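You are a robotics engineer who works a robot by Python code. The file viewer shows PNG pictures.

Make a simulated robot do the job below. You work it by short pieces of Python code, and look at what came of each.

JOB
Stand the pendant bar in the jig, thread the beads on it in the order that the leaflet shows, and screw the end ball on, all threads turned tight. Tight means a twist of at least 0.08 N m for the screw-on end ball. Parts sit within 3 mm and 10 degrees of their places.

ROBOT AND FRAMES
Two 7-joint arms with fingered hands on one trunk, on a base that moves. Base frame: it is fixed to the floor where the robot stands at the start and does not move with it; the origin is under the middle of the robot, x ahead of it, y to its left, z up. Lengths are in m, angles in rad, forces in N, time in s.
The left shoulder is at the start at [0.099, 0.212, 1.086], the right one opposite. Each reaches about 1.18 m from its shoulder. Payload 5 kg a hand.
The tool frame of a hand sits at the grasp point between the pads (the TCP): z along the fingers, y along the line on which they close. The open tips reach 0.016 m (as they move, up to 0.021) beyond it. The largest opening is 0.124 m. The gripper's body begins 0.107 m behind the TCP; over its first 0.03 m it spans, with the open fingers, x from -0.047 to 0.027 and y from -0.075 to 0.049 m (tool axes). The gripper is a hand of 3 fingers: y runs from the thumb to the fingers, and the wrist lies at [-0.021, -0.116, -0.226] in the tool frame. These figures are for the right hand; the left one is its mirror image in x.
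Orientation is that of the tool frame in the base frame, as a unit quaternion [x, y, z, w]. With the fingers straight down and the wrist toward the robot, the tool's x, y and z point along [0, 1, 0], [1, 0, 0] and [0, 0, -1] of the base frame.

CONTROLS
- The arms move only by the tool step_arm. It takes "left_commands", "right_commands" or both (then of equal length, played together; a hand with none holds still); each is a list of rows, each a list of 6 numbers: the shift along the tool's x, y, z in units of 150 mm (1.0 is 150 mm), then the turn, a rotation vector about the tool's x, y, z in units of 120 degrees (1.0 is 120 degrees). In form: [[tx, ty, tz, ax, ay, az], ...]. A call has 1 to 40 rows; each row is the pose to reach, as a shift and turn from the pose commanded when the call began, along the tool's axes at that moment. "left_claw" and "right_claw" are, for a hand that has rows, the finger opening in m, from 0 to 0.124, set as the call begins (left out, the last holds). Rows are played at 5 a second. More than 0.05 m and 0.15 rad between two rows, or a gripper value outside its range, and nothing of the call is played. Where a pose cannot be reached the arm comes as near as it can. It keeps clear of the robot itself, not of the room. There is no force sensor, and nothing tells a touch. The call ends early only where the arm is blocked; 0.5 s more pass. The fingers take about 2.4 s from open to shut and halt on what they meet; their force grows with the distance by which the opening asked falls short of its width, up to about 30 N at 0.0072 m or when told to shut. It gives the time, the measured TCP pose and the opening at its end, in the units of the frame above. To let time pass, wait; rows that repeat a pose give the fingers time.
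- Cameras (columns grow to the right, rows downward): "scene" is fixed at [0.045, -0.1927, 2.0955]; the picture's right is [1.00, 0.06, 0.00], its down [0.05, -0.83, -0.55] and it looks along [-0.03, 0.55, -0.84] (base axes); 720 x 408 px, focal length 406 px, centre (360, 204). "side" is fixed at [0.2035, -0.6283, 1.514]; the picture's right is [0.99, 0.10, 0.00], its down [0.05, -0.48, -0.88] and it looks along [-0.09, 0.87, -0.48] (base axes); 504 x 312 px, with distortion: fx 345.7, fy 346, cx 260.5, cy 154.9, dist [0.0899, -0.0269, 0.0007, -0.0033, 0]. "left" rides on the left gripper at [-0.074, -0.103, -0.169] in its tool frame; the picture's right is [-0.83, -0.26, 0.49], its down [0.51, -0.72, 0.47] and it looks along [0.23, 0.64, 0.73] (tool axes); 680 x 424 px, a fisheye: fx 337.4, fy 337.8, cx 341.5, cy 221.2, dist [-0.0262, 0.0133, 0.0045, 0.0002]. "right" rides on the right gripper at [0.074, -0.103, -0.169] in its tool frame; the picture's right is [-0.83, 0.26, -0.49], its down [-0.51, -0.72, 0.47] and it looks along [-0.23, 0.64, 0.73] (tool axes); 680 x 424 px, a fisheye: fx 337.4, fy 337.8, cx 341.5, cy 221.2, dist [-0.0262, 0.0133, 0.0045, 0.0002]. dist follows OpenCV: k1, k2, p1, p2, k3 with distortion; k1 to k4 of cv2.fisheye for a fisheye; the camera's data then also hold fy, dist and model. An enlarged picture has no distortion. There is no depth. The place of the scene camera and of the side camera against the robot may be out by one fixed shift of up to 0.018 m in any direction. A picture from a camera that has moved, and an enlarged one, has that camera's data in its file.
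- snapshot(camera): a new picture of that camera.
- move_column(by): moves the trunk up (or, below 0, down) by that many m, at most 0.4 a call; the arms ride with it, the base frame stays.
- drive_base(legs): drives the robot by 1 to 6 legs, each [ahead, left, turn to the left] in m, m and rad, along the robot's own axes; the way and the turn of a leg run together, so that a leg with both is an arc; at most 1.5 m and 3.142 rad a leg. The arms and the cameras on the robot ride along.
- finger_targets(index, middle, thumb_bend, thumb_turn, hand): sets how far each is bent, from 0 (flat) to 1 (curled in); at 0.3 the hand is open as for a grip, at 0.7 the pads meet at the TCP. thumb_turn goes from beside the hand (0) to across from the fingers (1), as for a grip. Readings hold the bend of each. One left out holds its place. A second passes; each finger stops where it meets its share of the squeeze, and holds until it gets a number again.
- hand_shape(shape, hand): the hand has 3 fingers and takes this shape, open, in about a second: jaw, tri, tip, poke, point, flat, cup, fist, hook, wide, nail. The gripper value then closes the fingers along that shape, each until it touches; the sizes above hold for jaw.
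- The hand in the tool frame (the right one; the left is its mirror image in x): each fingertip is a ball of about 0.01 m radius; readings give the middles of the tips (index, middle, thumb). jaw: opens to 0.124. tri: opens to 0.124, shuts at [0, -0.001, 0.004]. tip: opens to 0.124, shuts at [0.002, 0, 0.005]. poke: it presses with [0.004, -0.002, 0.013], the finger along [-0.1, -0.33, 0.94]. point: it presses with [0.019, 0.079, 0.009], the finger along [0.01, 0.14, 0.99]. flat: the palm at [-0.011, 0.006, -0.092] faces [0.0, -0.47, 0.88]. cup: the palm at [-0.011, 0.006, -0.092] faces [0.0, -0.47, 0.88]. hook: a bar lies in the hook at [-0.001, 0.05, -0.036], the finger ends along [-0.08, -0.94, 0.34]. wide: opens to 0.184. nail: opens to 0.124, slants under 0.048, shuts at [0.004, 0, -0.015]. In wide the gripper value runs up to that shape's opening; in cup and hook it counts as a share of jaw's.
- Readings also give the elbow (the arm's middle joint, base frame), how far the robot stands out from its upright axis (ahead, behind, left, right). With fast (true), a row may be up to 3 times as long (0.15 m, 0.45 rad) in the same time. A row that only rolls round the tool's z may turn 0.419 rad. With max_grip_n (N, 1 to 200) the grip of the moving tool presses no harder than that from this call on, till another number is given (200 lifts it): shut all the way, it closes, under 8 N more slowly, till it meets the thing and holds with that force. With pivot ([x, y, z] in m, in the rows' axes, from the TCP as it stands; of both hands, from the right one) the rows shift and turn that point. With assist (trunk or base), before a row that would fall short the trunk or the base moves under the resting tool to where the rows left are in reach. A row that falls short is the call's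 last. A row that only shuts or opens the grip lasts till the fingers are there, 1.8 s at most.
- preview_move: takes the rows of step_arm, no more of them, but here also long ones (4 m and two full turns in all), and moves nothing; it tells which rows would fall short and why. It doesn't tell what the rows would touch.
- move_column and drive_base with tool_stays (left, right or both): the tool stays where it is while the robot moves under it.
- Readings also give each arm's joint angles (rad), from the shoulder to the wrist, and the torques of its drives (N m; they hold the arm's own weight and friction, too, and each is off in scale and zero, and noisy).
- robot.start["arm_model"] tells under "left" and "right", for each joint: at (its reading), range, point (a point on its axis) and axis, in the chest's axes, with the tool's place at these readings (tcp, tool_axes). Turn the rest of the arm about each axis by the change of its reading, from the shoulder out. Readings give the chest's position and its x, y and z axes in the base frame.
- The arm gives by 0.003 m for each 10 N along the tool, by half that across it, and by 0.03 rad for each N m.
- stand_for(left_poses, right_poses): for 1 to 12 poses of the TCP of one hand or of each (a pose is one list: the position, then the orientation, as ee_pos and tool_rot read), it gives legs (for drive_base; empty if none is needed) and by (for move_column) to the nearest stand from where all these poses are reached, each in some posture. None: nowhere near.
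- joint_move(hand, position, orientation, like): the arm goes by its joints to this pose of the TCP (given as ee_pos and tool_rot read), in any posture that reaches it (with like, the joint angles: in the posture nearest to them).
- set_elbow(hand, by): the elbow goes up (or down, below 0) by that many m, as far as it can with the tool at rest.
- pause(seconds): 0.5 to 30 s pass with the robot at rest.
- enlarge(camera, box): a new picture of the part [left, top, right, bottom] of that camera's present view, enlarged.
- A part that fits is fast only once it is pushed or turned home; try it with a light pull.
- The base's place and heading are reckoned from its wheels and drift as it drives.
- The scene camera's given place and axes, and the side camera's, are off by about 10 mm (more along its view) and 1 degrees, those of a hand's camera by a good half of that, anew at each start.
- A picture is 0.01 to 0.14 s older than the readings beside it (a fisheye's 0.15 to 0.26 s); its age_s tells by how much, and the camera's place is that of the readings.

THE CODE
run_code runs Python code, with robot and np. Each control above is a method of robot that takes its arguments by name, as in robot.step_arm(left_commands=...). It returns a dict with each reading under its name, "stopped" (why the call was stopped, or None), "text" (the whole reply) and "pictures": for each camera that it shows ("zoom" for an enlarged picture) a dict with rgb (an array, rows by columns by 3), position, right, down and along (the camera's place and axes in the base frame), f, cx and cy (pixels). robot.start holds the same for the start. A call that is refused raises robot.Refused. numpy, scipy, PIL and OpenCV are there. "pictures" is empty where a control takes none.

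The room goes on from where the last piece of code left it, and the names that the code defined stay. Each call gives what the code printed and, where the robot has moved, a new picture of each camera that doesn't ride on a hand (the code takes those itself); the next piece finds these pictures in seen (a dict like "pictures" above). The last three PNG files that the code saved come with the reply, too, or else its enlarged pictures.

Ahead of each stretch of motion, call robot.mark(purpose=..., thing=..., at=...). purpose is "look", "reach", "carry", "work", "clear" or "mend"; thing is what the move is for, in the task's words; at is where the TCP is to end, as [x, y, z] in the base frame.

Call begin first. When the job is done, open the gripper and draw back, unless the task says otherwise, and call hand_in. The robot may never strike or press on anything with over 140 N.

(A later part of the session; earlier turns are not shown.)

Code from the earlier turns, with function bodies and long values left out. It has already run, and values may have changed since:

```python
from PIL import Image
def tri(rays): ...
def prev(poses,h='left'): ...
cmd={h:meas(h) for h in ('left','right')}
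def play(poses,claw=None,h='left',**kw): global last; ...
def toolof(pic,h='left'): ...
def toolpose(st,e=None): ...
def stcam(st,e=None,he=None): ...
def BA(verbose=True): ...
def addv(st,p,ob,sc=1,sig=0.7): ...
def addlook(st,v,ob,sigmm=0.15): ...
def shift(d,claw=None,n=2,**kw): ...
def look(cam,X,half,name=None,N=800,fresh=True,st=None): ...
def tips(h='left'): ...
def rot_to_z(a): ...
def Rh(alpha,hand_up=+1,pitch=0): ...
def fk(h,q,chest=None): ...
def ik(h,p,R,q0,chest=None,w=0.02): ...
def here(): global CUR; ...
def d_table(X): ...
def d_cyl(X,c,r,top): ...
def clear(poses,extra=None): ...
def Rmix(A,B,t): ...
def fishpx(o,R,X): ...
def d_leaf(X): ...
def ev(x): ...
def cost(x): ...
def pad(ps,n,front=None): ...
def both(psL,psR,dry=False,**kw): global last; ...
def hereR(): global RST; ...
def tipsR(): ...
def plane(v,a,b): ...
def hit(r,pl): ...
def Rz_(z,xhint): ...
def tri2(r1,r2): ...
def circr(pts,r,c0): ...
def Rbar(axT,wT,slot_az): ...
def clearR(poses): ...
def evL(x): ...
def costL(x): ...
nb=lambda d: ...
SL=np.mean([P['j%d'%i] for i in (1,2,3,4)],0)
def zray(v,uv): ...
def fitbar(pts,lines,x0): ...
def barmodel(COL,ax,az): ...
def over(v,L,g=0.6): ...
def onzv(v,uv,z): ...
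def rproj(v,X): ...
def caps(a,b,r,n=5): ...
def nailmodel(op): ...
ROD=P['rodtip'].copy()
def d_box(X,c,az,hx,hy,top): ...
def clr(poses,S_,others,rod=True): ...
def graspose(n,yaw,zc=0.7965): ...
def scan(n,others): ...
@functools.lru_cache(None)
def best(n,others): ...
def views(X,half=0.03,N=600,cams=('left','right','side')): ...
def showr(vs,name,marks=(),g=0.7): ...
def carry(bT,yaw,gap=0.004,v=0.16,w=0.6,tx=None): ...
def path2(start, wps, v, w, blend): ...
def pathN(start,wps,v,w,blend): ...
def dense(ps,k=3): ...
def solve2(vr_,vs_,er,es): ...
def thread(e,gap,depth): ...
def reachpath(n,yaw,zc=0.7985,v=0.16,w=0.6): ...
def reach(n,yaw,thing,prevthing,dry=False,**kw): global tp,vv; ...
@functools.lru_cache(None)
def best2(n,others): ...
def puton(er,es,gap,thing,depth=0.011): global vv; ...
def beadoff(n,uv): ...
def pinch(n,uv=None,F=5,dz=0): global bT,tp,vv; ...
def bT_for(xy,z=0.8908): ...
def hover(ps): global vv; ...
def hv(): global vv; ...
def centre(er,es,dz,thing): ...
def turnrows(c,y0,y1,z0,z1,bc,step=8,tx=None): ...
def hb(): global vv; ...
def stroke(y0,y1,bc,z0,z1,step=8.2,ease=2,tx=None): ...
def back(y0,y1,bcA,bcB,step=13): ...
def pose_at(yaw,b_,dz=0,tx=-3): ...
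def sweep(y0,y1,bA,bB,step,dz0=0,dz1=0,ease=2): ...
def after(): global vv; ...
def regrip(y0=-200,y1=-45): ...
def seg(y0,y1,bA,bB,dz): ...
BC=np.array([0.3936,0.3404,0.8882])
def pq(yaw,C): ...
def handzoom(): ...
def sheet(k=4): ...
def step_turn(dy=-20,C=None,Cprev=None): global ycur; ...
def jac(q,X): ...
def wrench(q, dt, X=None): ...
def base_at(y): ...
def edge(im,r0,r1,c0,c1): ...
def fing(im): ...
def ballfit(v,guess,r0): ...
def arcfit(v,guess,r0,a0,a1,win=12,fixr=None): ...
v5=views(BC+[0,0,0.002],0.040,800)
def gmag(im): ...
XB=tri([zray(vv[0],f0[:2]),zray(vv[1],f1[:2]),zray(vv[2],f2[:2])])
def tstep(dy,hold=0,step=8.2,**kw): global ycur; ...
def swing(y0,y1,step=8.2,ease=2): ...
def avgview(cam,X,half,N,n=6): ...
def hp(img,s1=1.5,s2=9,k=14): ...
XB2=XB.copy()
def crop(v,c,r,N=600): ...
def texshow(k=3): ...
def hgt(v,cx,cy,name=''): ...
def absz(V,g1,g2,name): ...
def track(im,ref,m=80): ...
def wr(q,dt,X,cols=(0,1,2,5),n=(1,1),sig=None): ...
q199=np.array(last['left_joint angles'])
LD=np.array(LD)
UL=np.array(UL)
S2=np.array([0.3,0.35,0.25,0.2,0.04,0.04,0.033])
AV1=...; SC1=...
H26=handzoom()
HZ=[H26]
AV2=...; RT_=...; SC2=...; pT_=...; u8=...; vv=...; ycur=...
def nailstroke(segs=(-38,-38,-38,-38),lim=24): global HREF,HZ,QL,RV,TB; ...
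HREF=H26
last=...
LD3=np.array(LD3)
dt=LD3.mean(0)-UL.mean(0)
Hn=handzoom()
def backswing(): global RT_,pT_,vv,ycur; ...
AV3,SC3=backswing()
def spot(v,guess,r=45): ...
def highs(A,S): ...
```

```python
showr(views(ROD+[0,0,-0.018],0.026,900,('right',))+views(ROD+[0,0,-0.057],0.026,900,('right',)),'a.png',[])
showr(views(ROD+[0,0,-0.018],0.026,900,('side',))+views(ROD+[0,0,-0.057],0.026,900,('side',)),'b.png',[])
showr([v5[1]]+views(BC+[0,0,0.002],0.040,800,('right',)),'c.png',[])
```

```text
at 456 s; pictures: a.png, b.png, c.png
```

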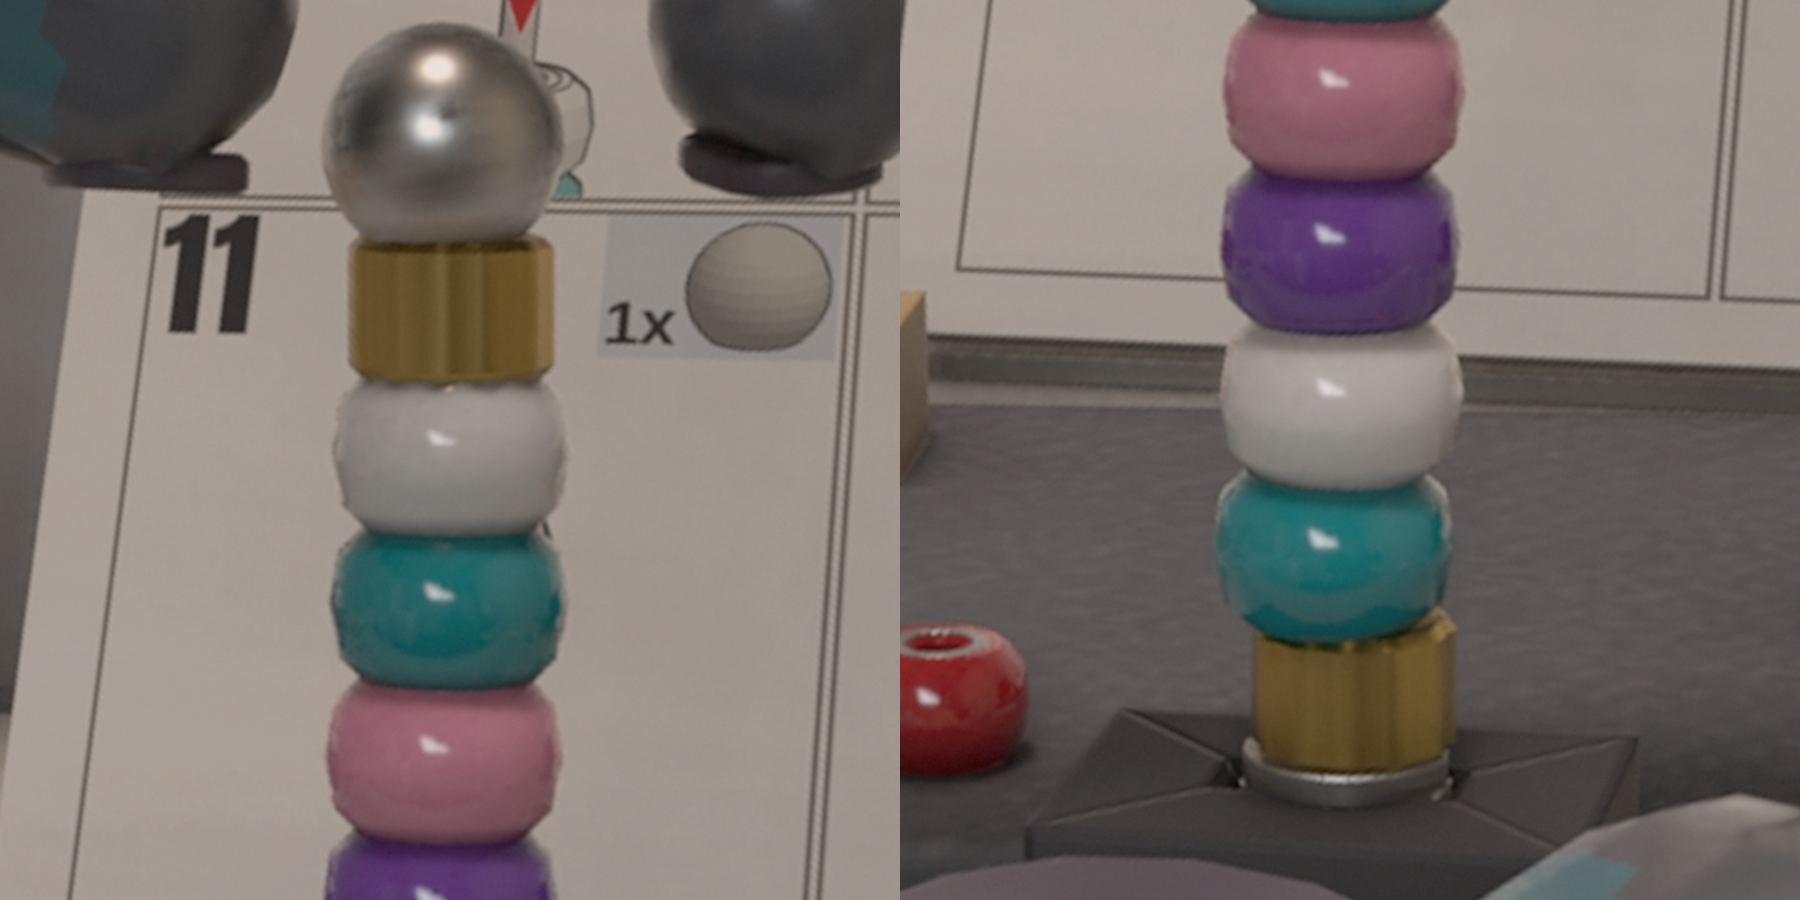

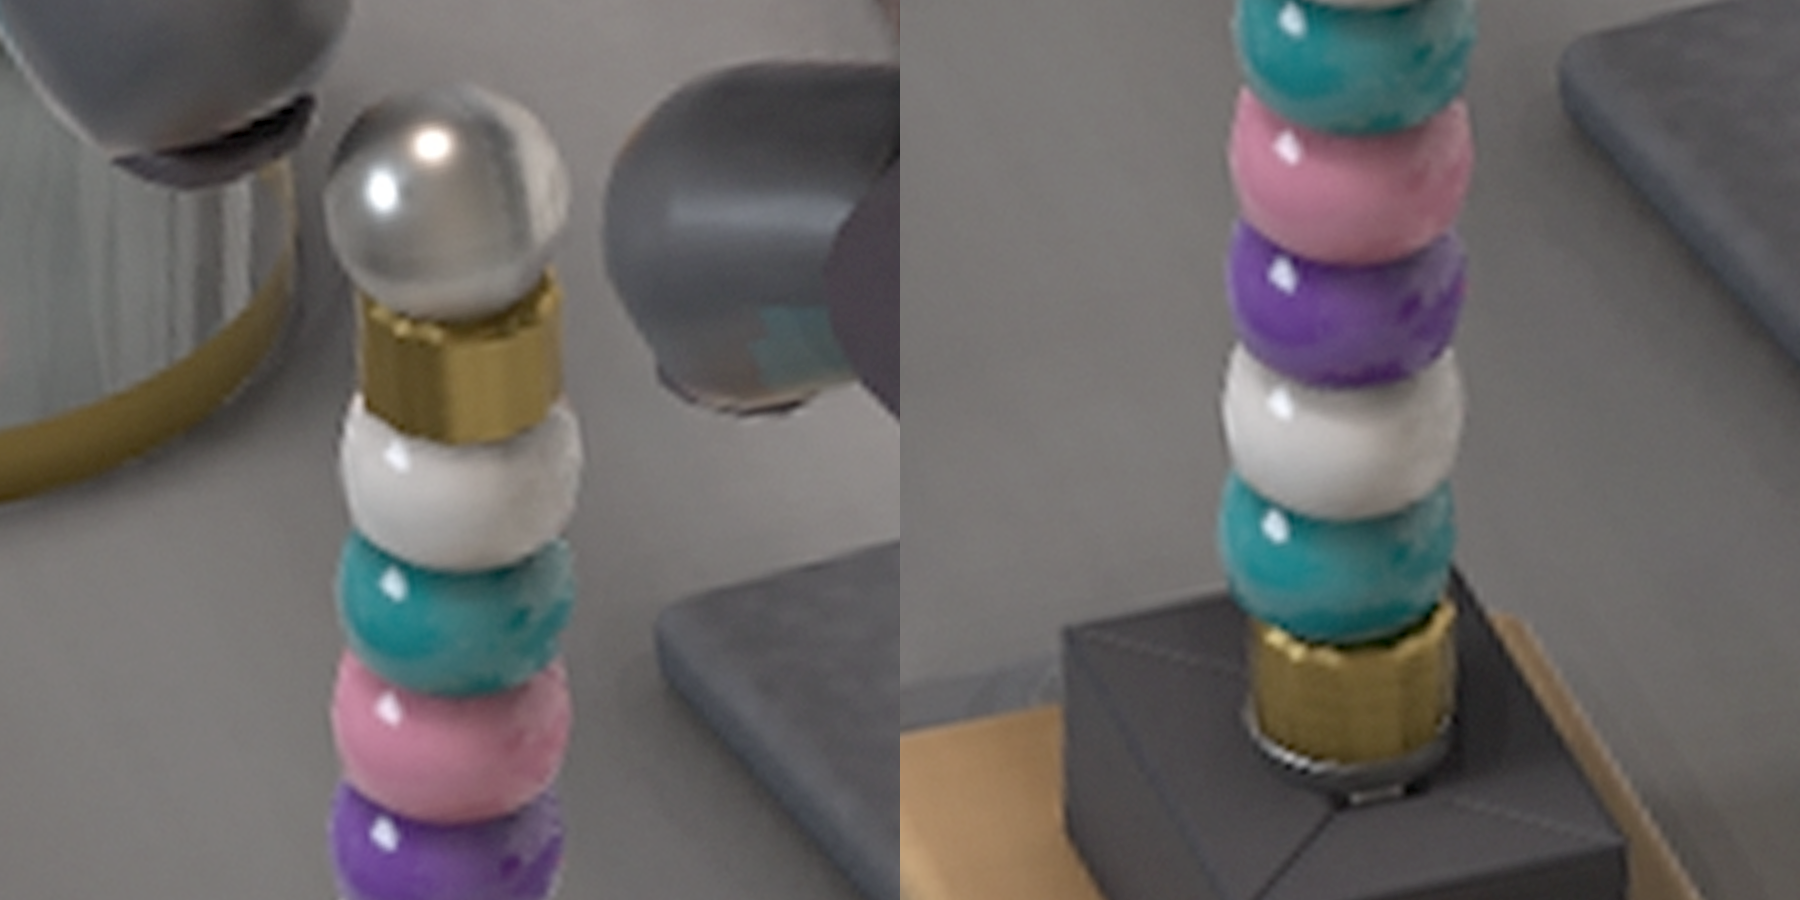

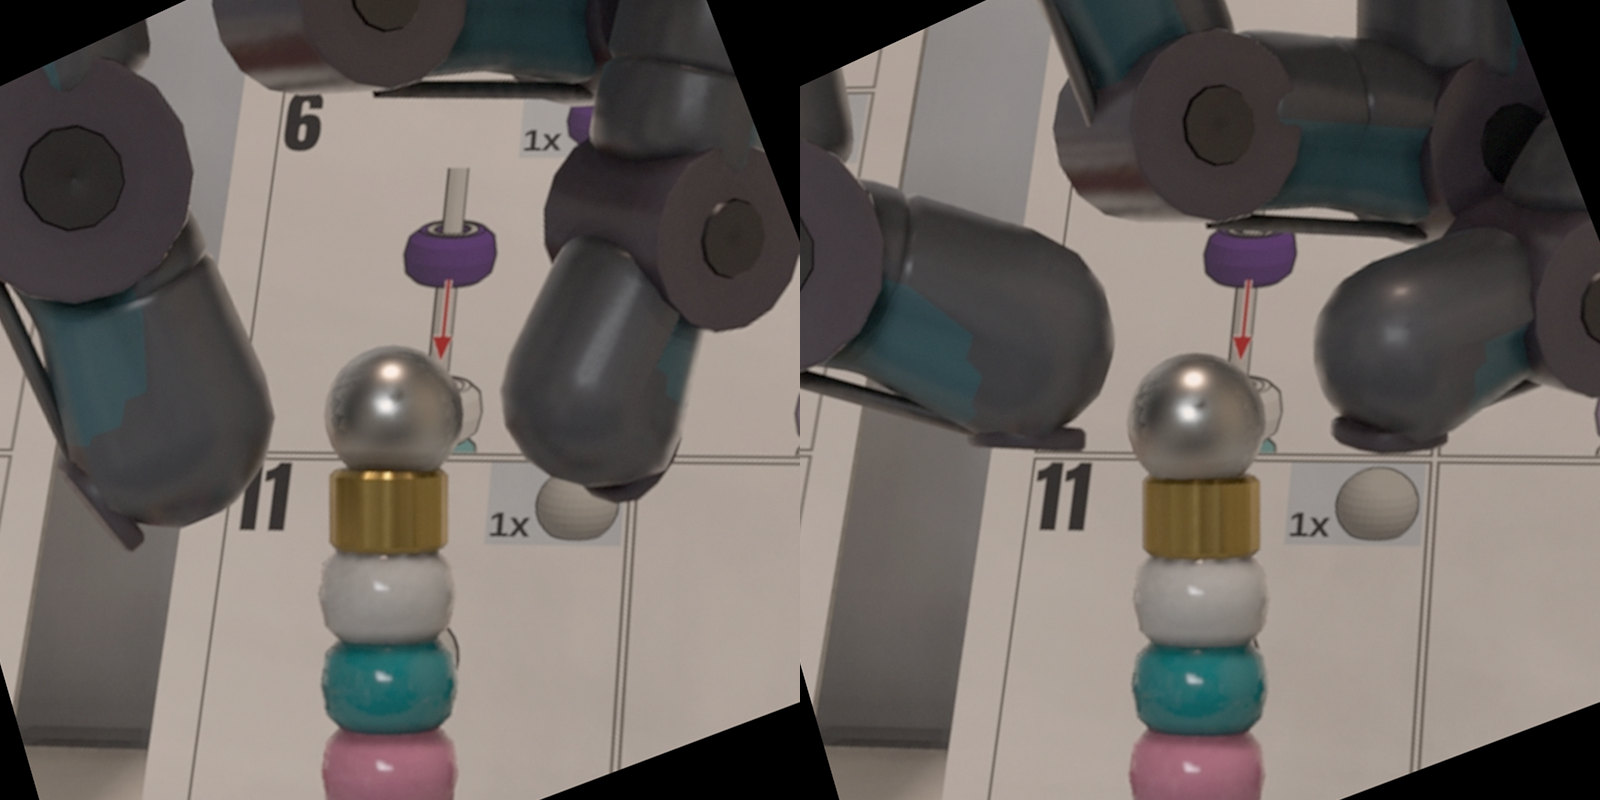

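```python
import inspect
bq=np.array([-0.0044,-0.0012,-0.0087])
nailstroke(segs=(-38,-38),lim=34)
print(ycur,last['left_finger_gap'],track(HZ[-1],H26))
```

```text
t 457.5 stopped None pos [0.3992 0.3425 0.8805] err mm [-1.404  -1.4753  0.7014] rot err mrad [-2.5939  1.1278 -3.2205] gap 0.0056 tips [[-0.0062, 0.0115, -0.014], [0.0123, -0.0048, -0.0642], [-0.0027, -0.0157, -0.0158]]
t 459.4 stopped None pos [0.3984 0.3426 0.8806] err mm [-2.204  -1.3753  0.8014] rot err mrad [-2.5939  1.1278 -3.2205] gap 0.0027 tips [[-0.0062, 0.0115, -0.014], [0.0135, -0.004, -0.0692], [-0.0027, -0.0157, -0.0158]]
[16.36, -6.55, 15.61, -0.52, 0.49, -0.38, 0.52]
grip vs last {'index': (-2.2, -5.1), 'thumb': (6.7, -8.0)}
t 460.9 stopped None pos [0.4    0.3374 0.8815] err mm [-1.0554 -3.6402  1.9014] rot err mrad [-7.9929 -0.349  -1.2335] gap 0.0025 tips [[-0.0062, 0.0115, -0.014], [0.0119, -0.0031, -0.071], [-0.0048, -0.015, -0.0163]]
   (-85, [20.75, -4.98, 15.81, -0.62, 1.34, 0.11, 0.54])
   shift px {'index': (-0.7, -2.2), 'thumb': (22.9, -23.0)}
t 462.5 stopped None pos [0.3963 0.3356 0.8814] err mm [-3.3042 -2.8493  1.8014] rot err mrad [-1.9181  0.5682 -4.2724] gap 0.0021 tips [[-0.0062, 0.0115, -0.014], [0.0119, -0.0031, -0.071], [-0.0048, -0.015, -0.0163]]
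   (-123, [23.66, -2.52, 13.97, -1.39, 1.19, 0.67, 0.49])
   shift px {'index': (-1.1, -2.6), 'thumb': (23.5, -20.6)}
-123 0.0021 {'index': (-3.8, -8.9), 'thumb': (31.5, -29.0)}
at 462 s; pictures: scene, side, a.png
```

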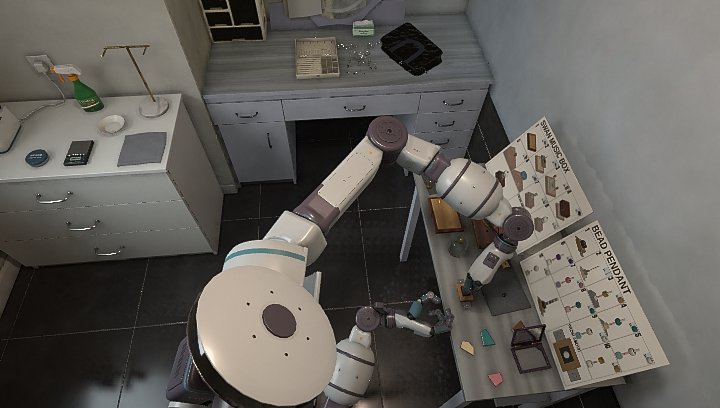

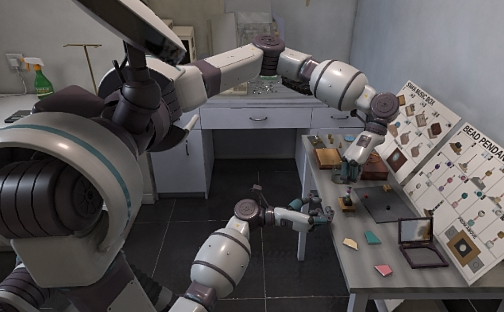

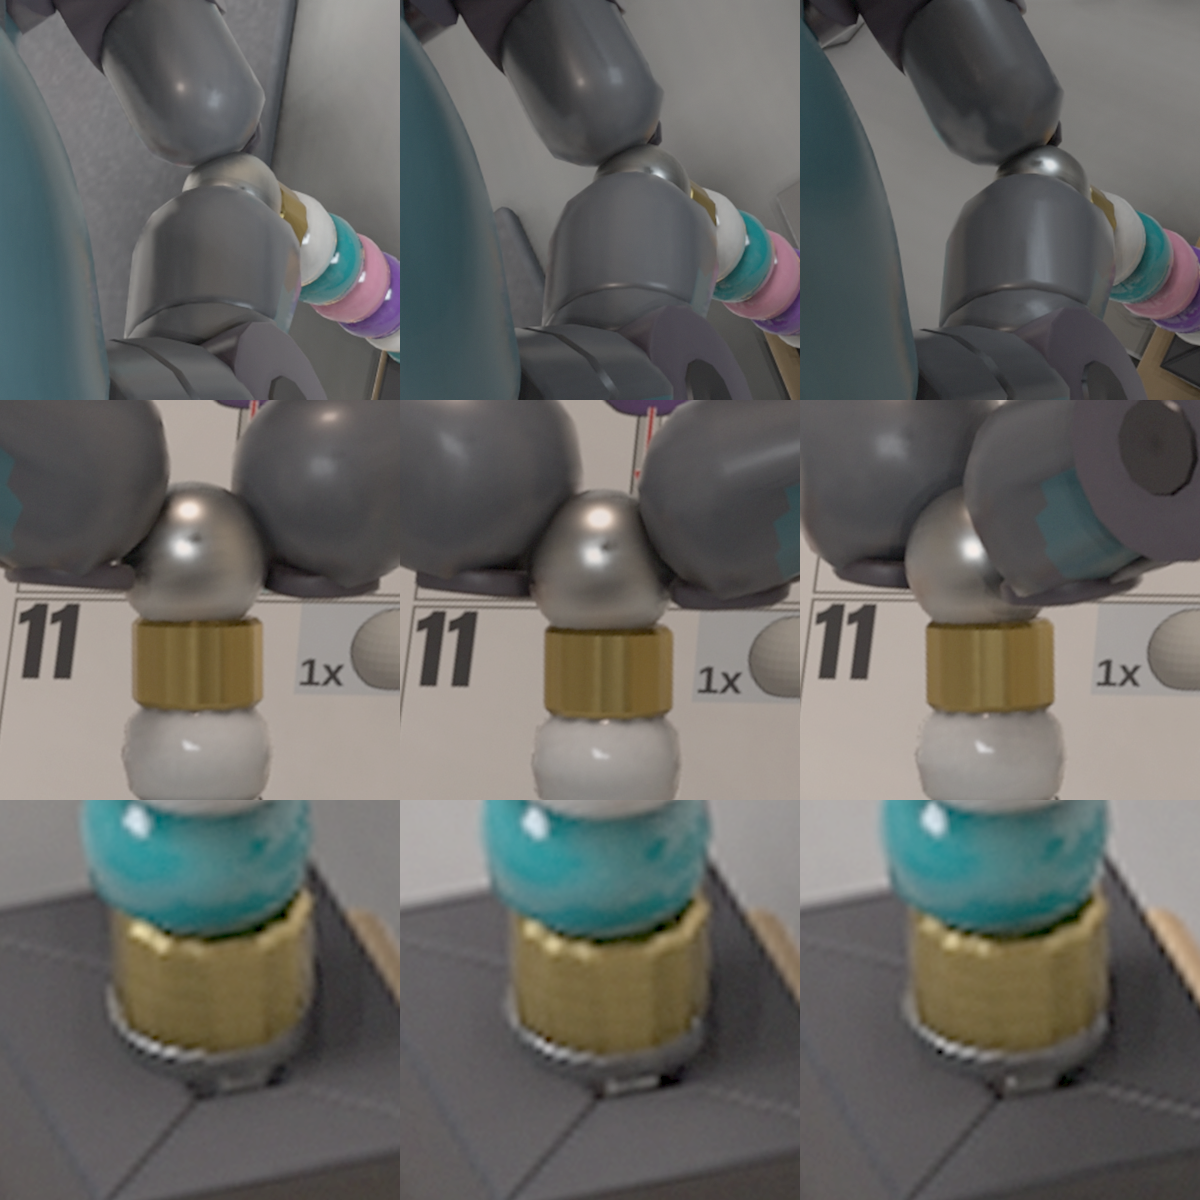

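```python
tstep(-38,step=7.7)
print(track(HZ[-1],H26),last['left_finger_gap'])
if last['left_finger_gap']>0.001:
    tstep(-38,step=7.7,hold=1)
    print(track(HZ[-1],H26),last['left_finger_gap'])
    LD2=np.array([robot.pause(seconds=0.5)['left_joint torques'] for _ in range(8)])
    print(LD2.mean(0).round(3),LD.mean(0).round(3),UL.mean(0).round(3))
    print(wr(q199, LD2.mean(0)-UL.mean(0), SL, n=(8,9), sig=S2))
    print(wr(q199, LD.mean(0)-UL.mean(0), SL, n=(8,9), sig=S2))
    print(last['left_joint angles'],q199)
sheet(4)
```

```text
t 463.9 stopped None pos [0.396  0.3352 0.8798] err mm [-0.8655 -2.1012  0.2014] rot err mrad [-6.5162  4.6479  1.0109] gap 0.0026 tips [[-0.0062, 0.0115, -0.014], [0.0119, -0.0031, -0.071], [-0.0035, -0.0151, -0.0155]]
   (-161, [26.08, -2.4, 13.99, -1.17, 0.67, 0.71, 0.39])
   shift px {'index': (-1.3, -1.8), 'thumb': (14.7, -15.7)}
{'index': (-4.1, -8.3), 'thumb': (23.0, -23.4)} 0.0026
t 465.5 stopped None pos [0.3928 0.3362 0.8804] err mm [-1.2005 -1.8825  0.8014] rot err mrad [-1.162   1.629  -1.0109] gap 0.0026 tips [[-0.0062, 0.0115, -0.014], [0.0119, -0.0031, -0.071], [-0.0035, -0.0151, -0.0155]]
   (-199, [27.12, -2.72, 14.32, -2.35, 0.37, 1.16, 0.45])
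   shift px {'index': (-2.0, -2.6), 'thumb': (11.8, -17.3)}
{'index': (-4.7, -9.2), 'thumb': (15.8, -25.9)} 0.0026
[27.024 -2.575 14.045 -1.668  0.391  1.212  0.509] [26.318 -2.663 13.644 -1.679  0.365  0.986  0.5  ] [27.301 -2.448 14.66  -1.759  0.513  1.377  0.558]
(array([ 0.271,  0.074, -1.203, -0.051]), array([0.072, 0.063, 0.163, 0.018]), array([-2. ,  0.6,  2.2, -1.1,  0.1,  0.2, -0.2]))
(array([ 0.433, -0.074, -2.581, -0.017]), array([0.072, 0.063, 0.163, 0.018]), array([-2. ,  1. ,  2.3, -1. ,  0.1,  0.2, -0.2]))
[2.309, 0.864, -1.997, 1.684, -1.194, 1.866, 0.45] [ 2.313  0.867 -1.991  1.693 -1.19   1.868  0.457]
at 470 s; pictures: scene, side, a.png
```

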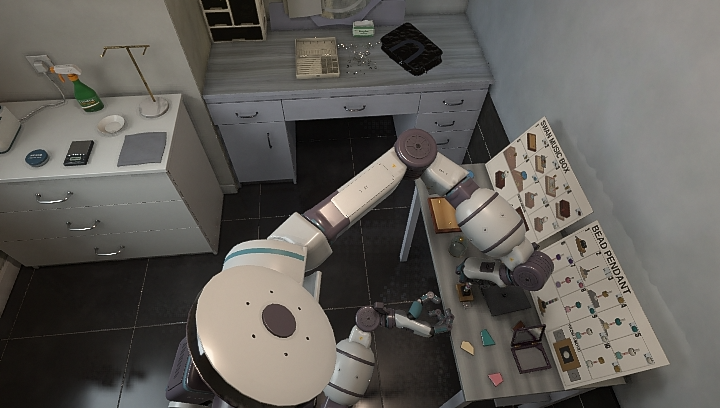

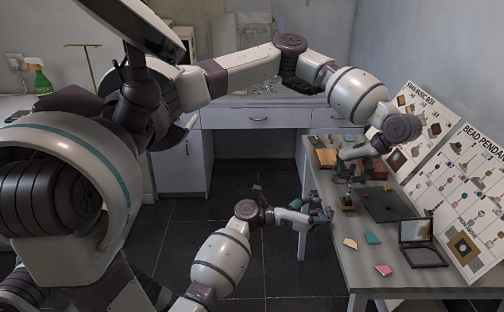

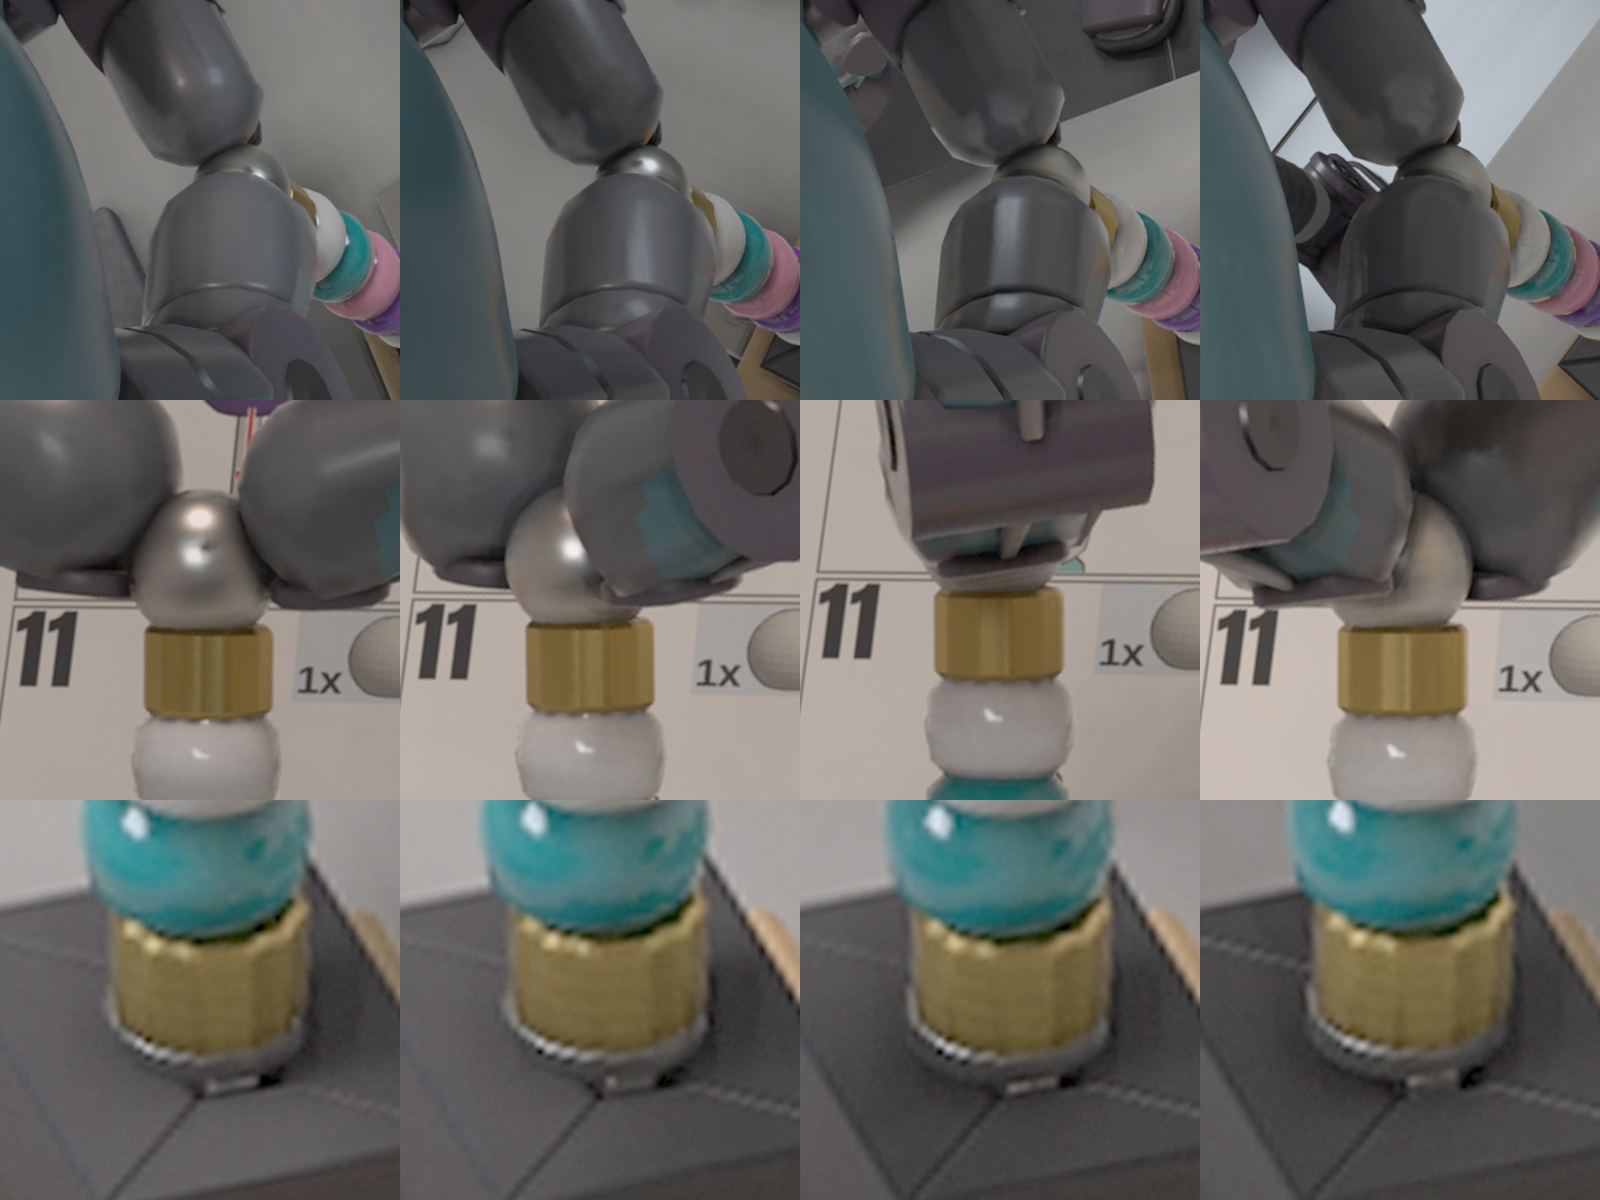

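```python
print(LD2[:,6], UL[:,6])
LDk=LD2.copy()
AV4,SC4=backswing()
print(highs(AV3,SC3),highs(AV4,SC4))
```

```text
[0.49 0.48 0.48 0.53 0.47 0.57 0.53 0.52] [0.51 0.52 0.5  0.62 0.57 0.55 0.58 0.59 0.58]
21 every row is in reach
t 471.2 stopped None pos [0.3923 0.3371 0.8799] err mm [-1.7005 -0.9825  0.3014] rot err mrad [-2.324   3.2581 -1.0109] gap 0.0232 tips [[-0.0049, 0.0212, -0.0143], [0.0135, -0.0049, -0.0569], [-0.0031, -0.0222, -0.0171]]
[27.41, -2.29, 14.22, -1.73, 0.57, 1.37, 0.67]
t 476.3 stopped None pos [0.3987 0.3417 0.8788] err mm [-1.904  -2.2753 -0.7986] rot err mrad [ 0.      0.     -5.0832] gap 0.0232 tips [[-0.0042, 0.0208, -0.0138], [0.0137, -0.0038, -0.0564], [-0.0031, -0.0222, -0.0171]]
[17.44, -7.02, 16.41, 0.18, 0.66, -0.71, 0.48]
L118 tool at [0.3985 0.3427 0.8797] read-cmd [-2.2614 -2.0868 -0.1683]
now r 6.92  top 5.63  bottom 13.65  mid 9.64
now [320.3 326.9  92.2] [323.1 337.1  92.3] [394.55 341.29 886.83] z by right 887.90
right grain diff 1.5410148148148148
side grain diff 0.7920953703703704
scene grain diff 0.7658083333333333
[392.2202 339.8616 890.43  ] [392.1437 339.8365 890.3022]
at 476 s; pictures: scene, side, a.png
```

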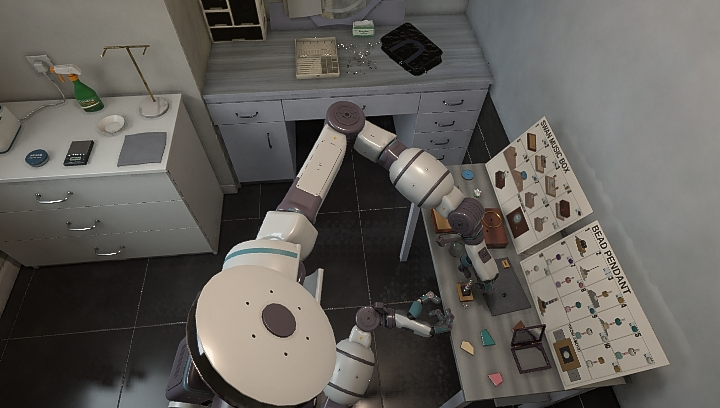

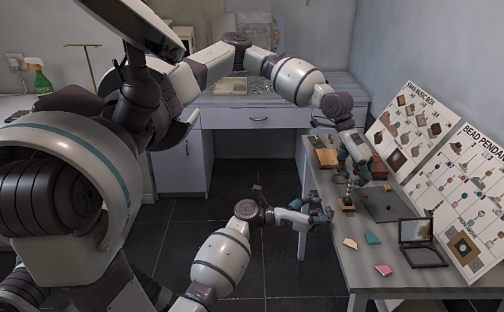

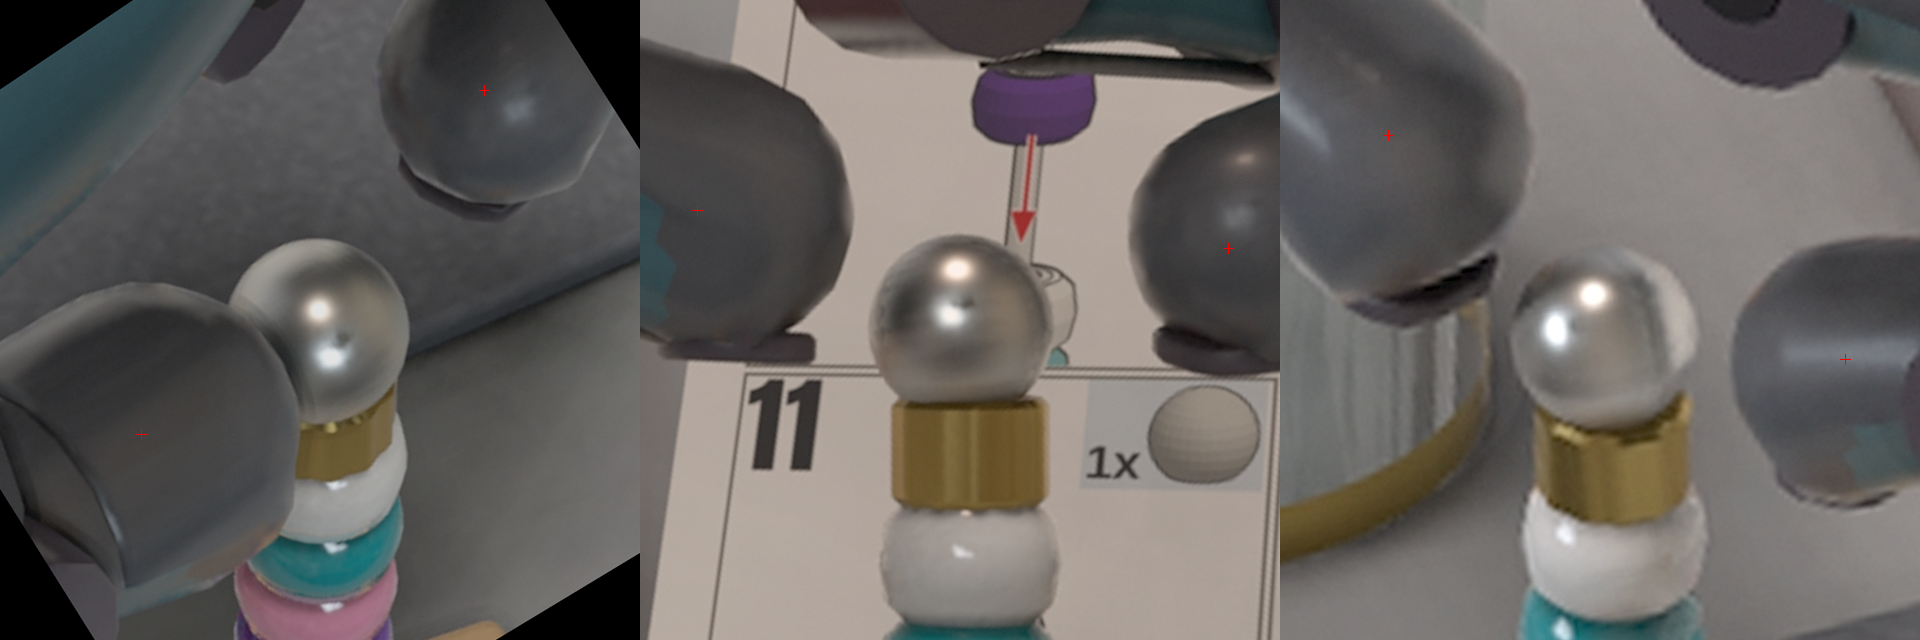

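```python
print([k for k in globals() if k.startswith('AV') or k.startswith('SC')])
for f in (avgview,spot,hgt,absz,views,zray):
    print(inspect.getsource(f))
ims=[]
for A in (AV2,AV3,AV4):
    ims.append(np.vstack([np.clip(A['right']['rgb'],0,255).astype(np.uint8),np.clip(A['side']['rgb'],0,255).astype(np.uint8)]))
Image.fromarray(np.hstack(ims)).save('a.png')
```

```text
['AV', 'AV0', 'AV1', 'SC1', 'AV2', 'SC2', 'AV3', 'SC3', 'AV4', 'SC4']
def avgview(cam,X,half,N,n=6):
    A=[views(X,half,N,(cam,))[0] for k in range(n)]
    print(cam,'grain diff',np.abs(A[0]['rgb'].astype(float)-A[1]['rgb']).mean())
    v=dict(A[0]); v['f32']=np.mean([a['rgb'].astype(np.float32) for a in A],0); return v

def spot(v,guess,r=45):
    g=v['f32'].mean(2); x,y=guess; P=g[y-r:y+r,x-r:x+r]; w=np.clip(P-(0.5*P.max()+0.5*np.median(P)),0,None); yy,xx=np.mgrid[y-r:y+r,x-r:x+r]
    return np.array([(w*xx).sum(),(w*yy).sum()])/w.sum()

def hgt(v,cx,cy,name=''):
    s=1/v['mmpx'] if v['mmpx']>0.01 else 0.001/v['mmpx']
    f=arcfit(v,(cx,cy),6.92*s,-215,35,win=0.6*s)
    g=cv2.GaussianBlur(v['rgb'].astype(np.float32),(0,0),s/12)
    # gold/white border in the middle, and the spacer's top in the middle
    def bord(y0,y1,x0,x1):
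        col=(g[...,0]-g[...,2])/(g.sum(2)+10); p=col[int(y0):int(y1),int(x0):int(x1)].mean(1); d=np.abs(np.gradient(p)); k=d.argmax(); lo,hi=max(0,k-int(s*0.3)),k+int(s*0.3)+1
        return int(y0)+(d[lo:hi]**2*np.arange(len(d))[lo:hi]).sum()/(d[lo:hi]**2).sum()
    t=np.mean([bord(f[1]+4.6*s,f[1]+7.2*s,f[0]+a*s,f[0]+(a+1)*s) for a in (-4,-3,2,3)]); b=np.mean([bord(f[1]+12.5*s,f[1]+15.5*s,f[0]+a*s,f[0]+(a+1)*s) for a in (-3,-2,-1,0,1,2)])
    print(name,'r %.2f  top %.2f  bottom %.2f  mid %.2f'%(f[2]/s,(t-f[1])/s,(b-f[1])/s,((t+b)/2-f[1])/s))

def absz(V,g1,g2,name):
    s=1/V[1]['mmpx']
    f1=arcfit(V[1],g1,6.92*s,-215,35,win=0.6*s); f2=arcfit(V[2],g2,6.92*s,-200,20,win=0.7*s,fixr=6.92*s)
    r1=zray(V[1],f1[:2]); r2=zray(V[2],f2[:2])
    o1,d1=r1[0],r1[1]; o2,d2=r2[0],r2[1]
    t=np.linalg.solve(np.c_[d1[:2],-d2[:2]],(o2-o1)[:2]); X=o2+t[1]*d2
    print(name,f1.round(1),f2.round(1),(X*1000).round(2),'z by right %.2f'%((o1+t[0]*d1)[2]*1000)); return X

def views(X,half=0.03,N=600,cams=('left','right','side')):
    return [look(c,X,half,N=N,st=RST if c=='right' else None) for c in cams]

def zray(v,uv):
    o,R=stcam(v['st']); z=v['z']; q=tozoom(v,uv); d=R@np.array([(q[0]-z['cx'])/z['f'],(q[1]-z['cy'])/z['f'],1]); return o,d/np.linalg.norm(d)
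at 476 s; pictures: a.png
```

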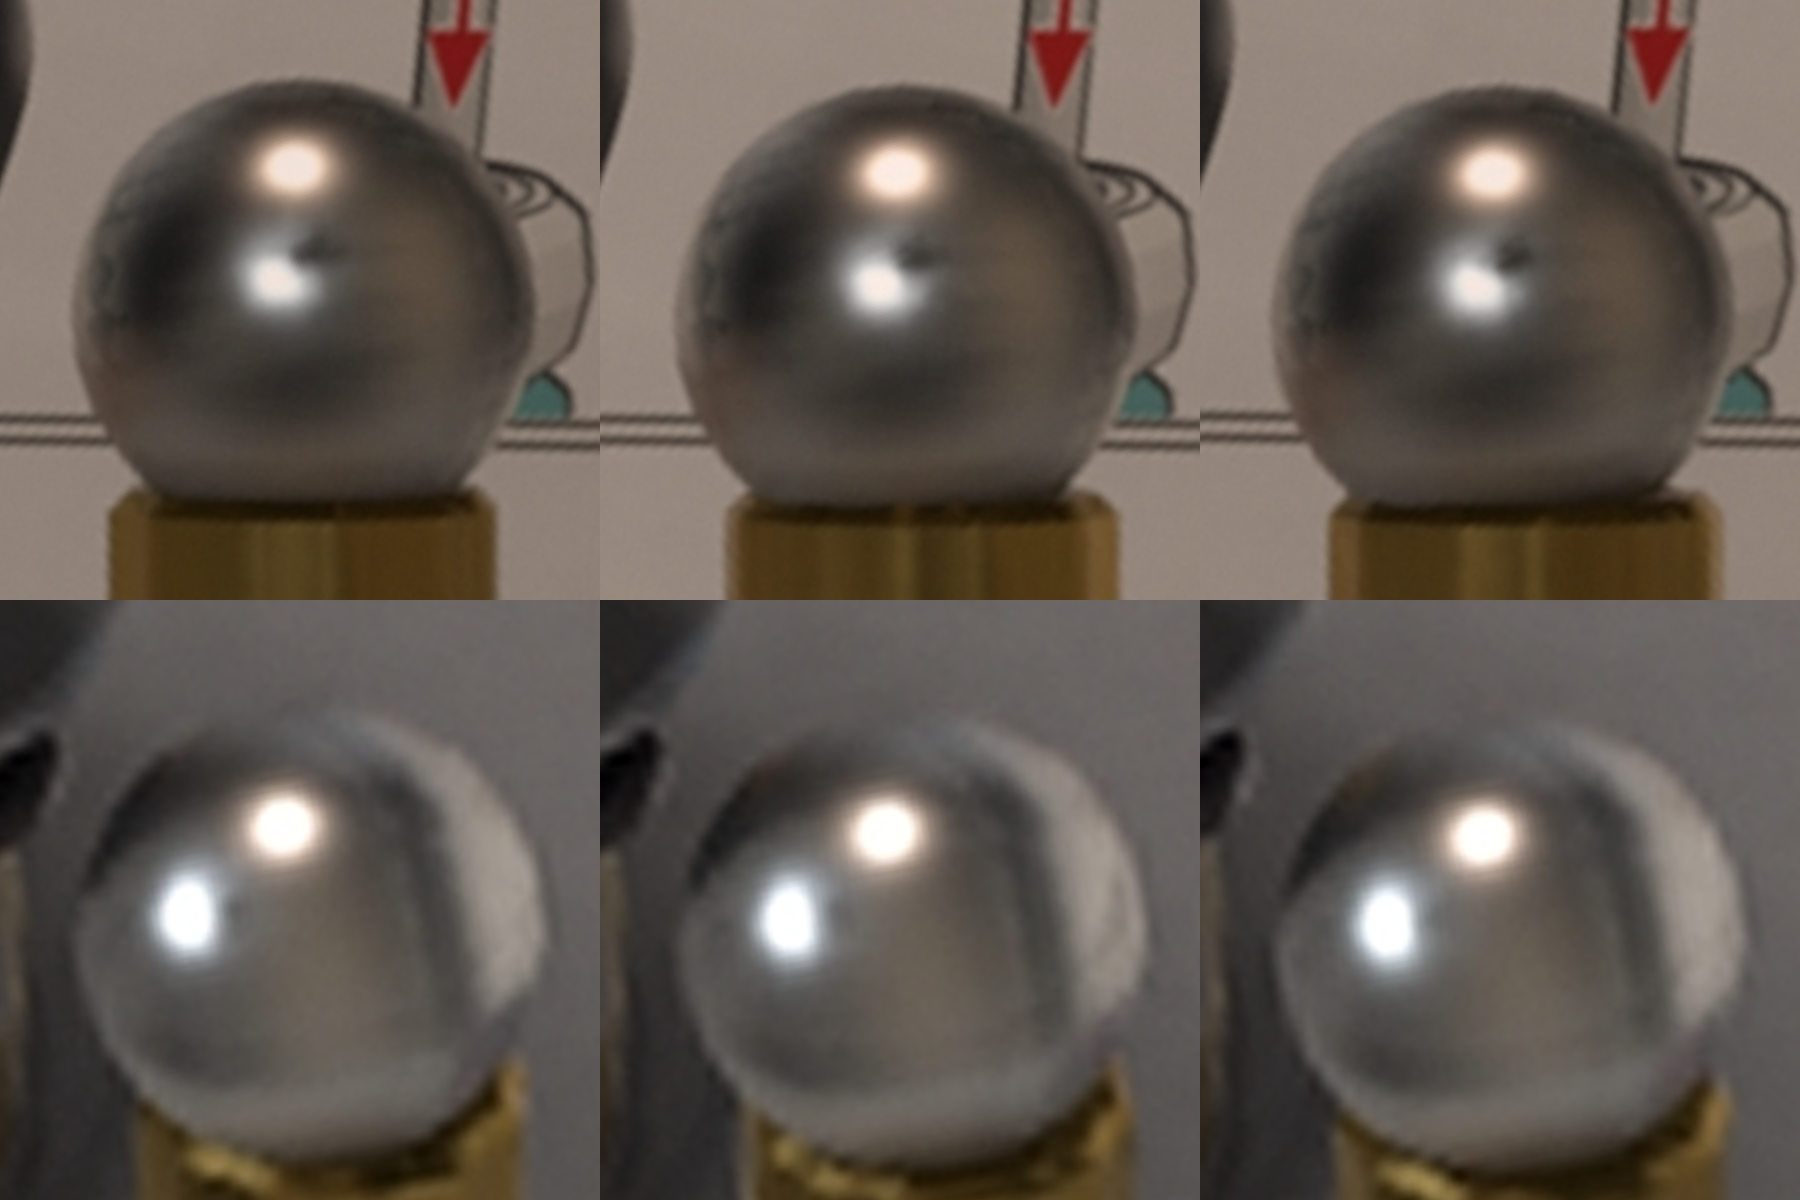

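```python
STK4=views(np.array([0.3943,0.3412,0.848]),0.055,900,('right','side'))
bq=np.array([-0.0044,-0.0012,-0.0087])
nailstroke(segs=(-76,),lim=34)
print(track(HZ[-1],H26),last['left_finger_gap'])
tr=track(HZ[-1],H26)
if last['left_finger_gap']>0.001 and tr['thumb'][0]-tr['index'][0]<50:
    tstep(-76,step=7.7)
    print(track(HZ[-1],H26),last['left_finger_gap'])
    LD5=np.array([robot.pause(seconds=0.5)['left_joint torques'] for _ in range(6)])
    print(LD5[:,6],LD5.mean(0).round(3))
    print(wr(q199, LD5.mean(0)-UL.mean(0), SL, n=(6,9), sig=S2))
    HZ.append(handzoom()); print(track(HZ[-1],H26)); HZ.pop()
sheet(3)
```

```text
t 478.2 stopped None pos [0.3988 0.3416 0.8789] err mm [-1.804  -2.3753 -0.6986] rot err mrad [ 0.      0.     -5.0832] gap 0.0056 tips [[-0.0066, 0.0113, -0.0144], [0.013, -0.0049, -0.066], [-0.0032, -0.0174, -0.0176]]
t 479.8 stopped None pos [0.3987 0.3416 0.8793] err mm [-1.904  -2.3753 -0.2986] rot err mrad [ 0.      0.     -5.0832] gap 0.0043 tips [[-0.0066, 0.0113, -0.0144], [0.0132, -0.0024, -0.0695], [-0.0034, -0.0157, -0.0161]]
[16.55, -6.85, 15.18, 0.23, 0.42, -0.57, 0.64]
grip vs last {'index': (1.3, -7.8), 'thumb': (13.3, -2.5)}
t 482.3 stopped None pos [0.3981 0.3375 0.8796] err mm [-1.5042 -0.9493  0.0014] rot err mrad [-8.8051 -1.5629  0.1318] gap 0.0019 tips [[-0.0057, 0.009, -0.0135], [0.0133, -0.0017, -0.0705], [-0.0057, -0.0162, -0.0162]]
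   (-123, [24.17, -3.86, 16.01, -1.72, 1.49, 0.5, 0.48])
   shift px {'index': (-1.1, 7.7), 'thumb': (20.3, -15.2)}
{'index': (0.2, -1.3), 'thumb': (34.6, -18.4)} 0.0019
t 484.6 stopped None pos [0.3915 0.3361 0.8816] err mm [-2.5005 -1.9825  2.0014] rot err mrad [-5.1108  3.7221 -2.1711] gap 0.0015 tips [[-0.0057, 0.009, -0.0135], [0.0133, -0.0017, -0.0705], [-0.0067, -0.0164, -0.016]]
   (-199, [28.56, -2.49, 14.33, -2.26, -0.17, 1.32, 0.63])
   shift px {'index': (-1.3, 9.4), 'thumb': (21.3, -22.7)}
{'index': (-0.1, 0.1), 'thumb': (34.1, -25.3)} 0.0015
[0.5  0.54 0.55 0.49 0.52 0.6 ] [28.    -2.447 14.667 -2.305 -0.073  1.33   0.533]
(array([ 1.471,  0.967,  0.015, -0.153]), array([0.079, 0.069, 0.177, 0.02 ]), array([-1. ,  0.7,  1.2, -0.3,  0. ,  0.1, -0.1]))
{'index': (0.1, 0.3), 'thumb': (20.1, -19.5)}
at 488 s; pictures: scene, side, a.png
```

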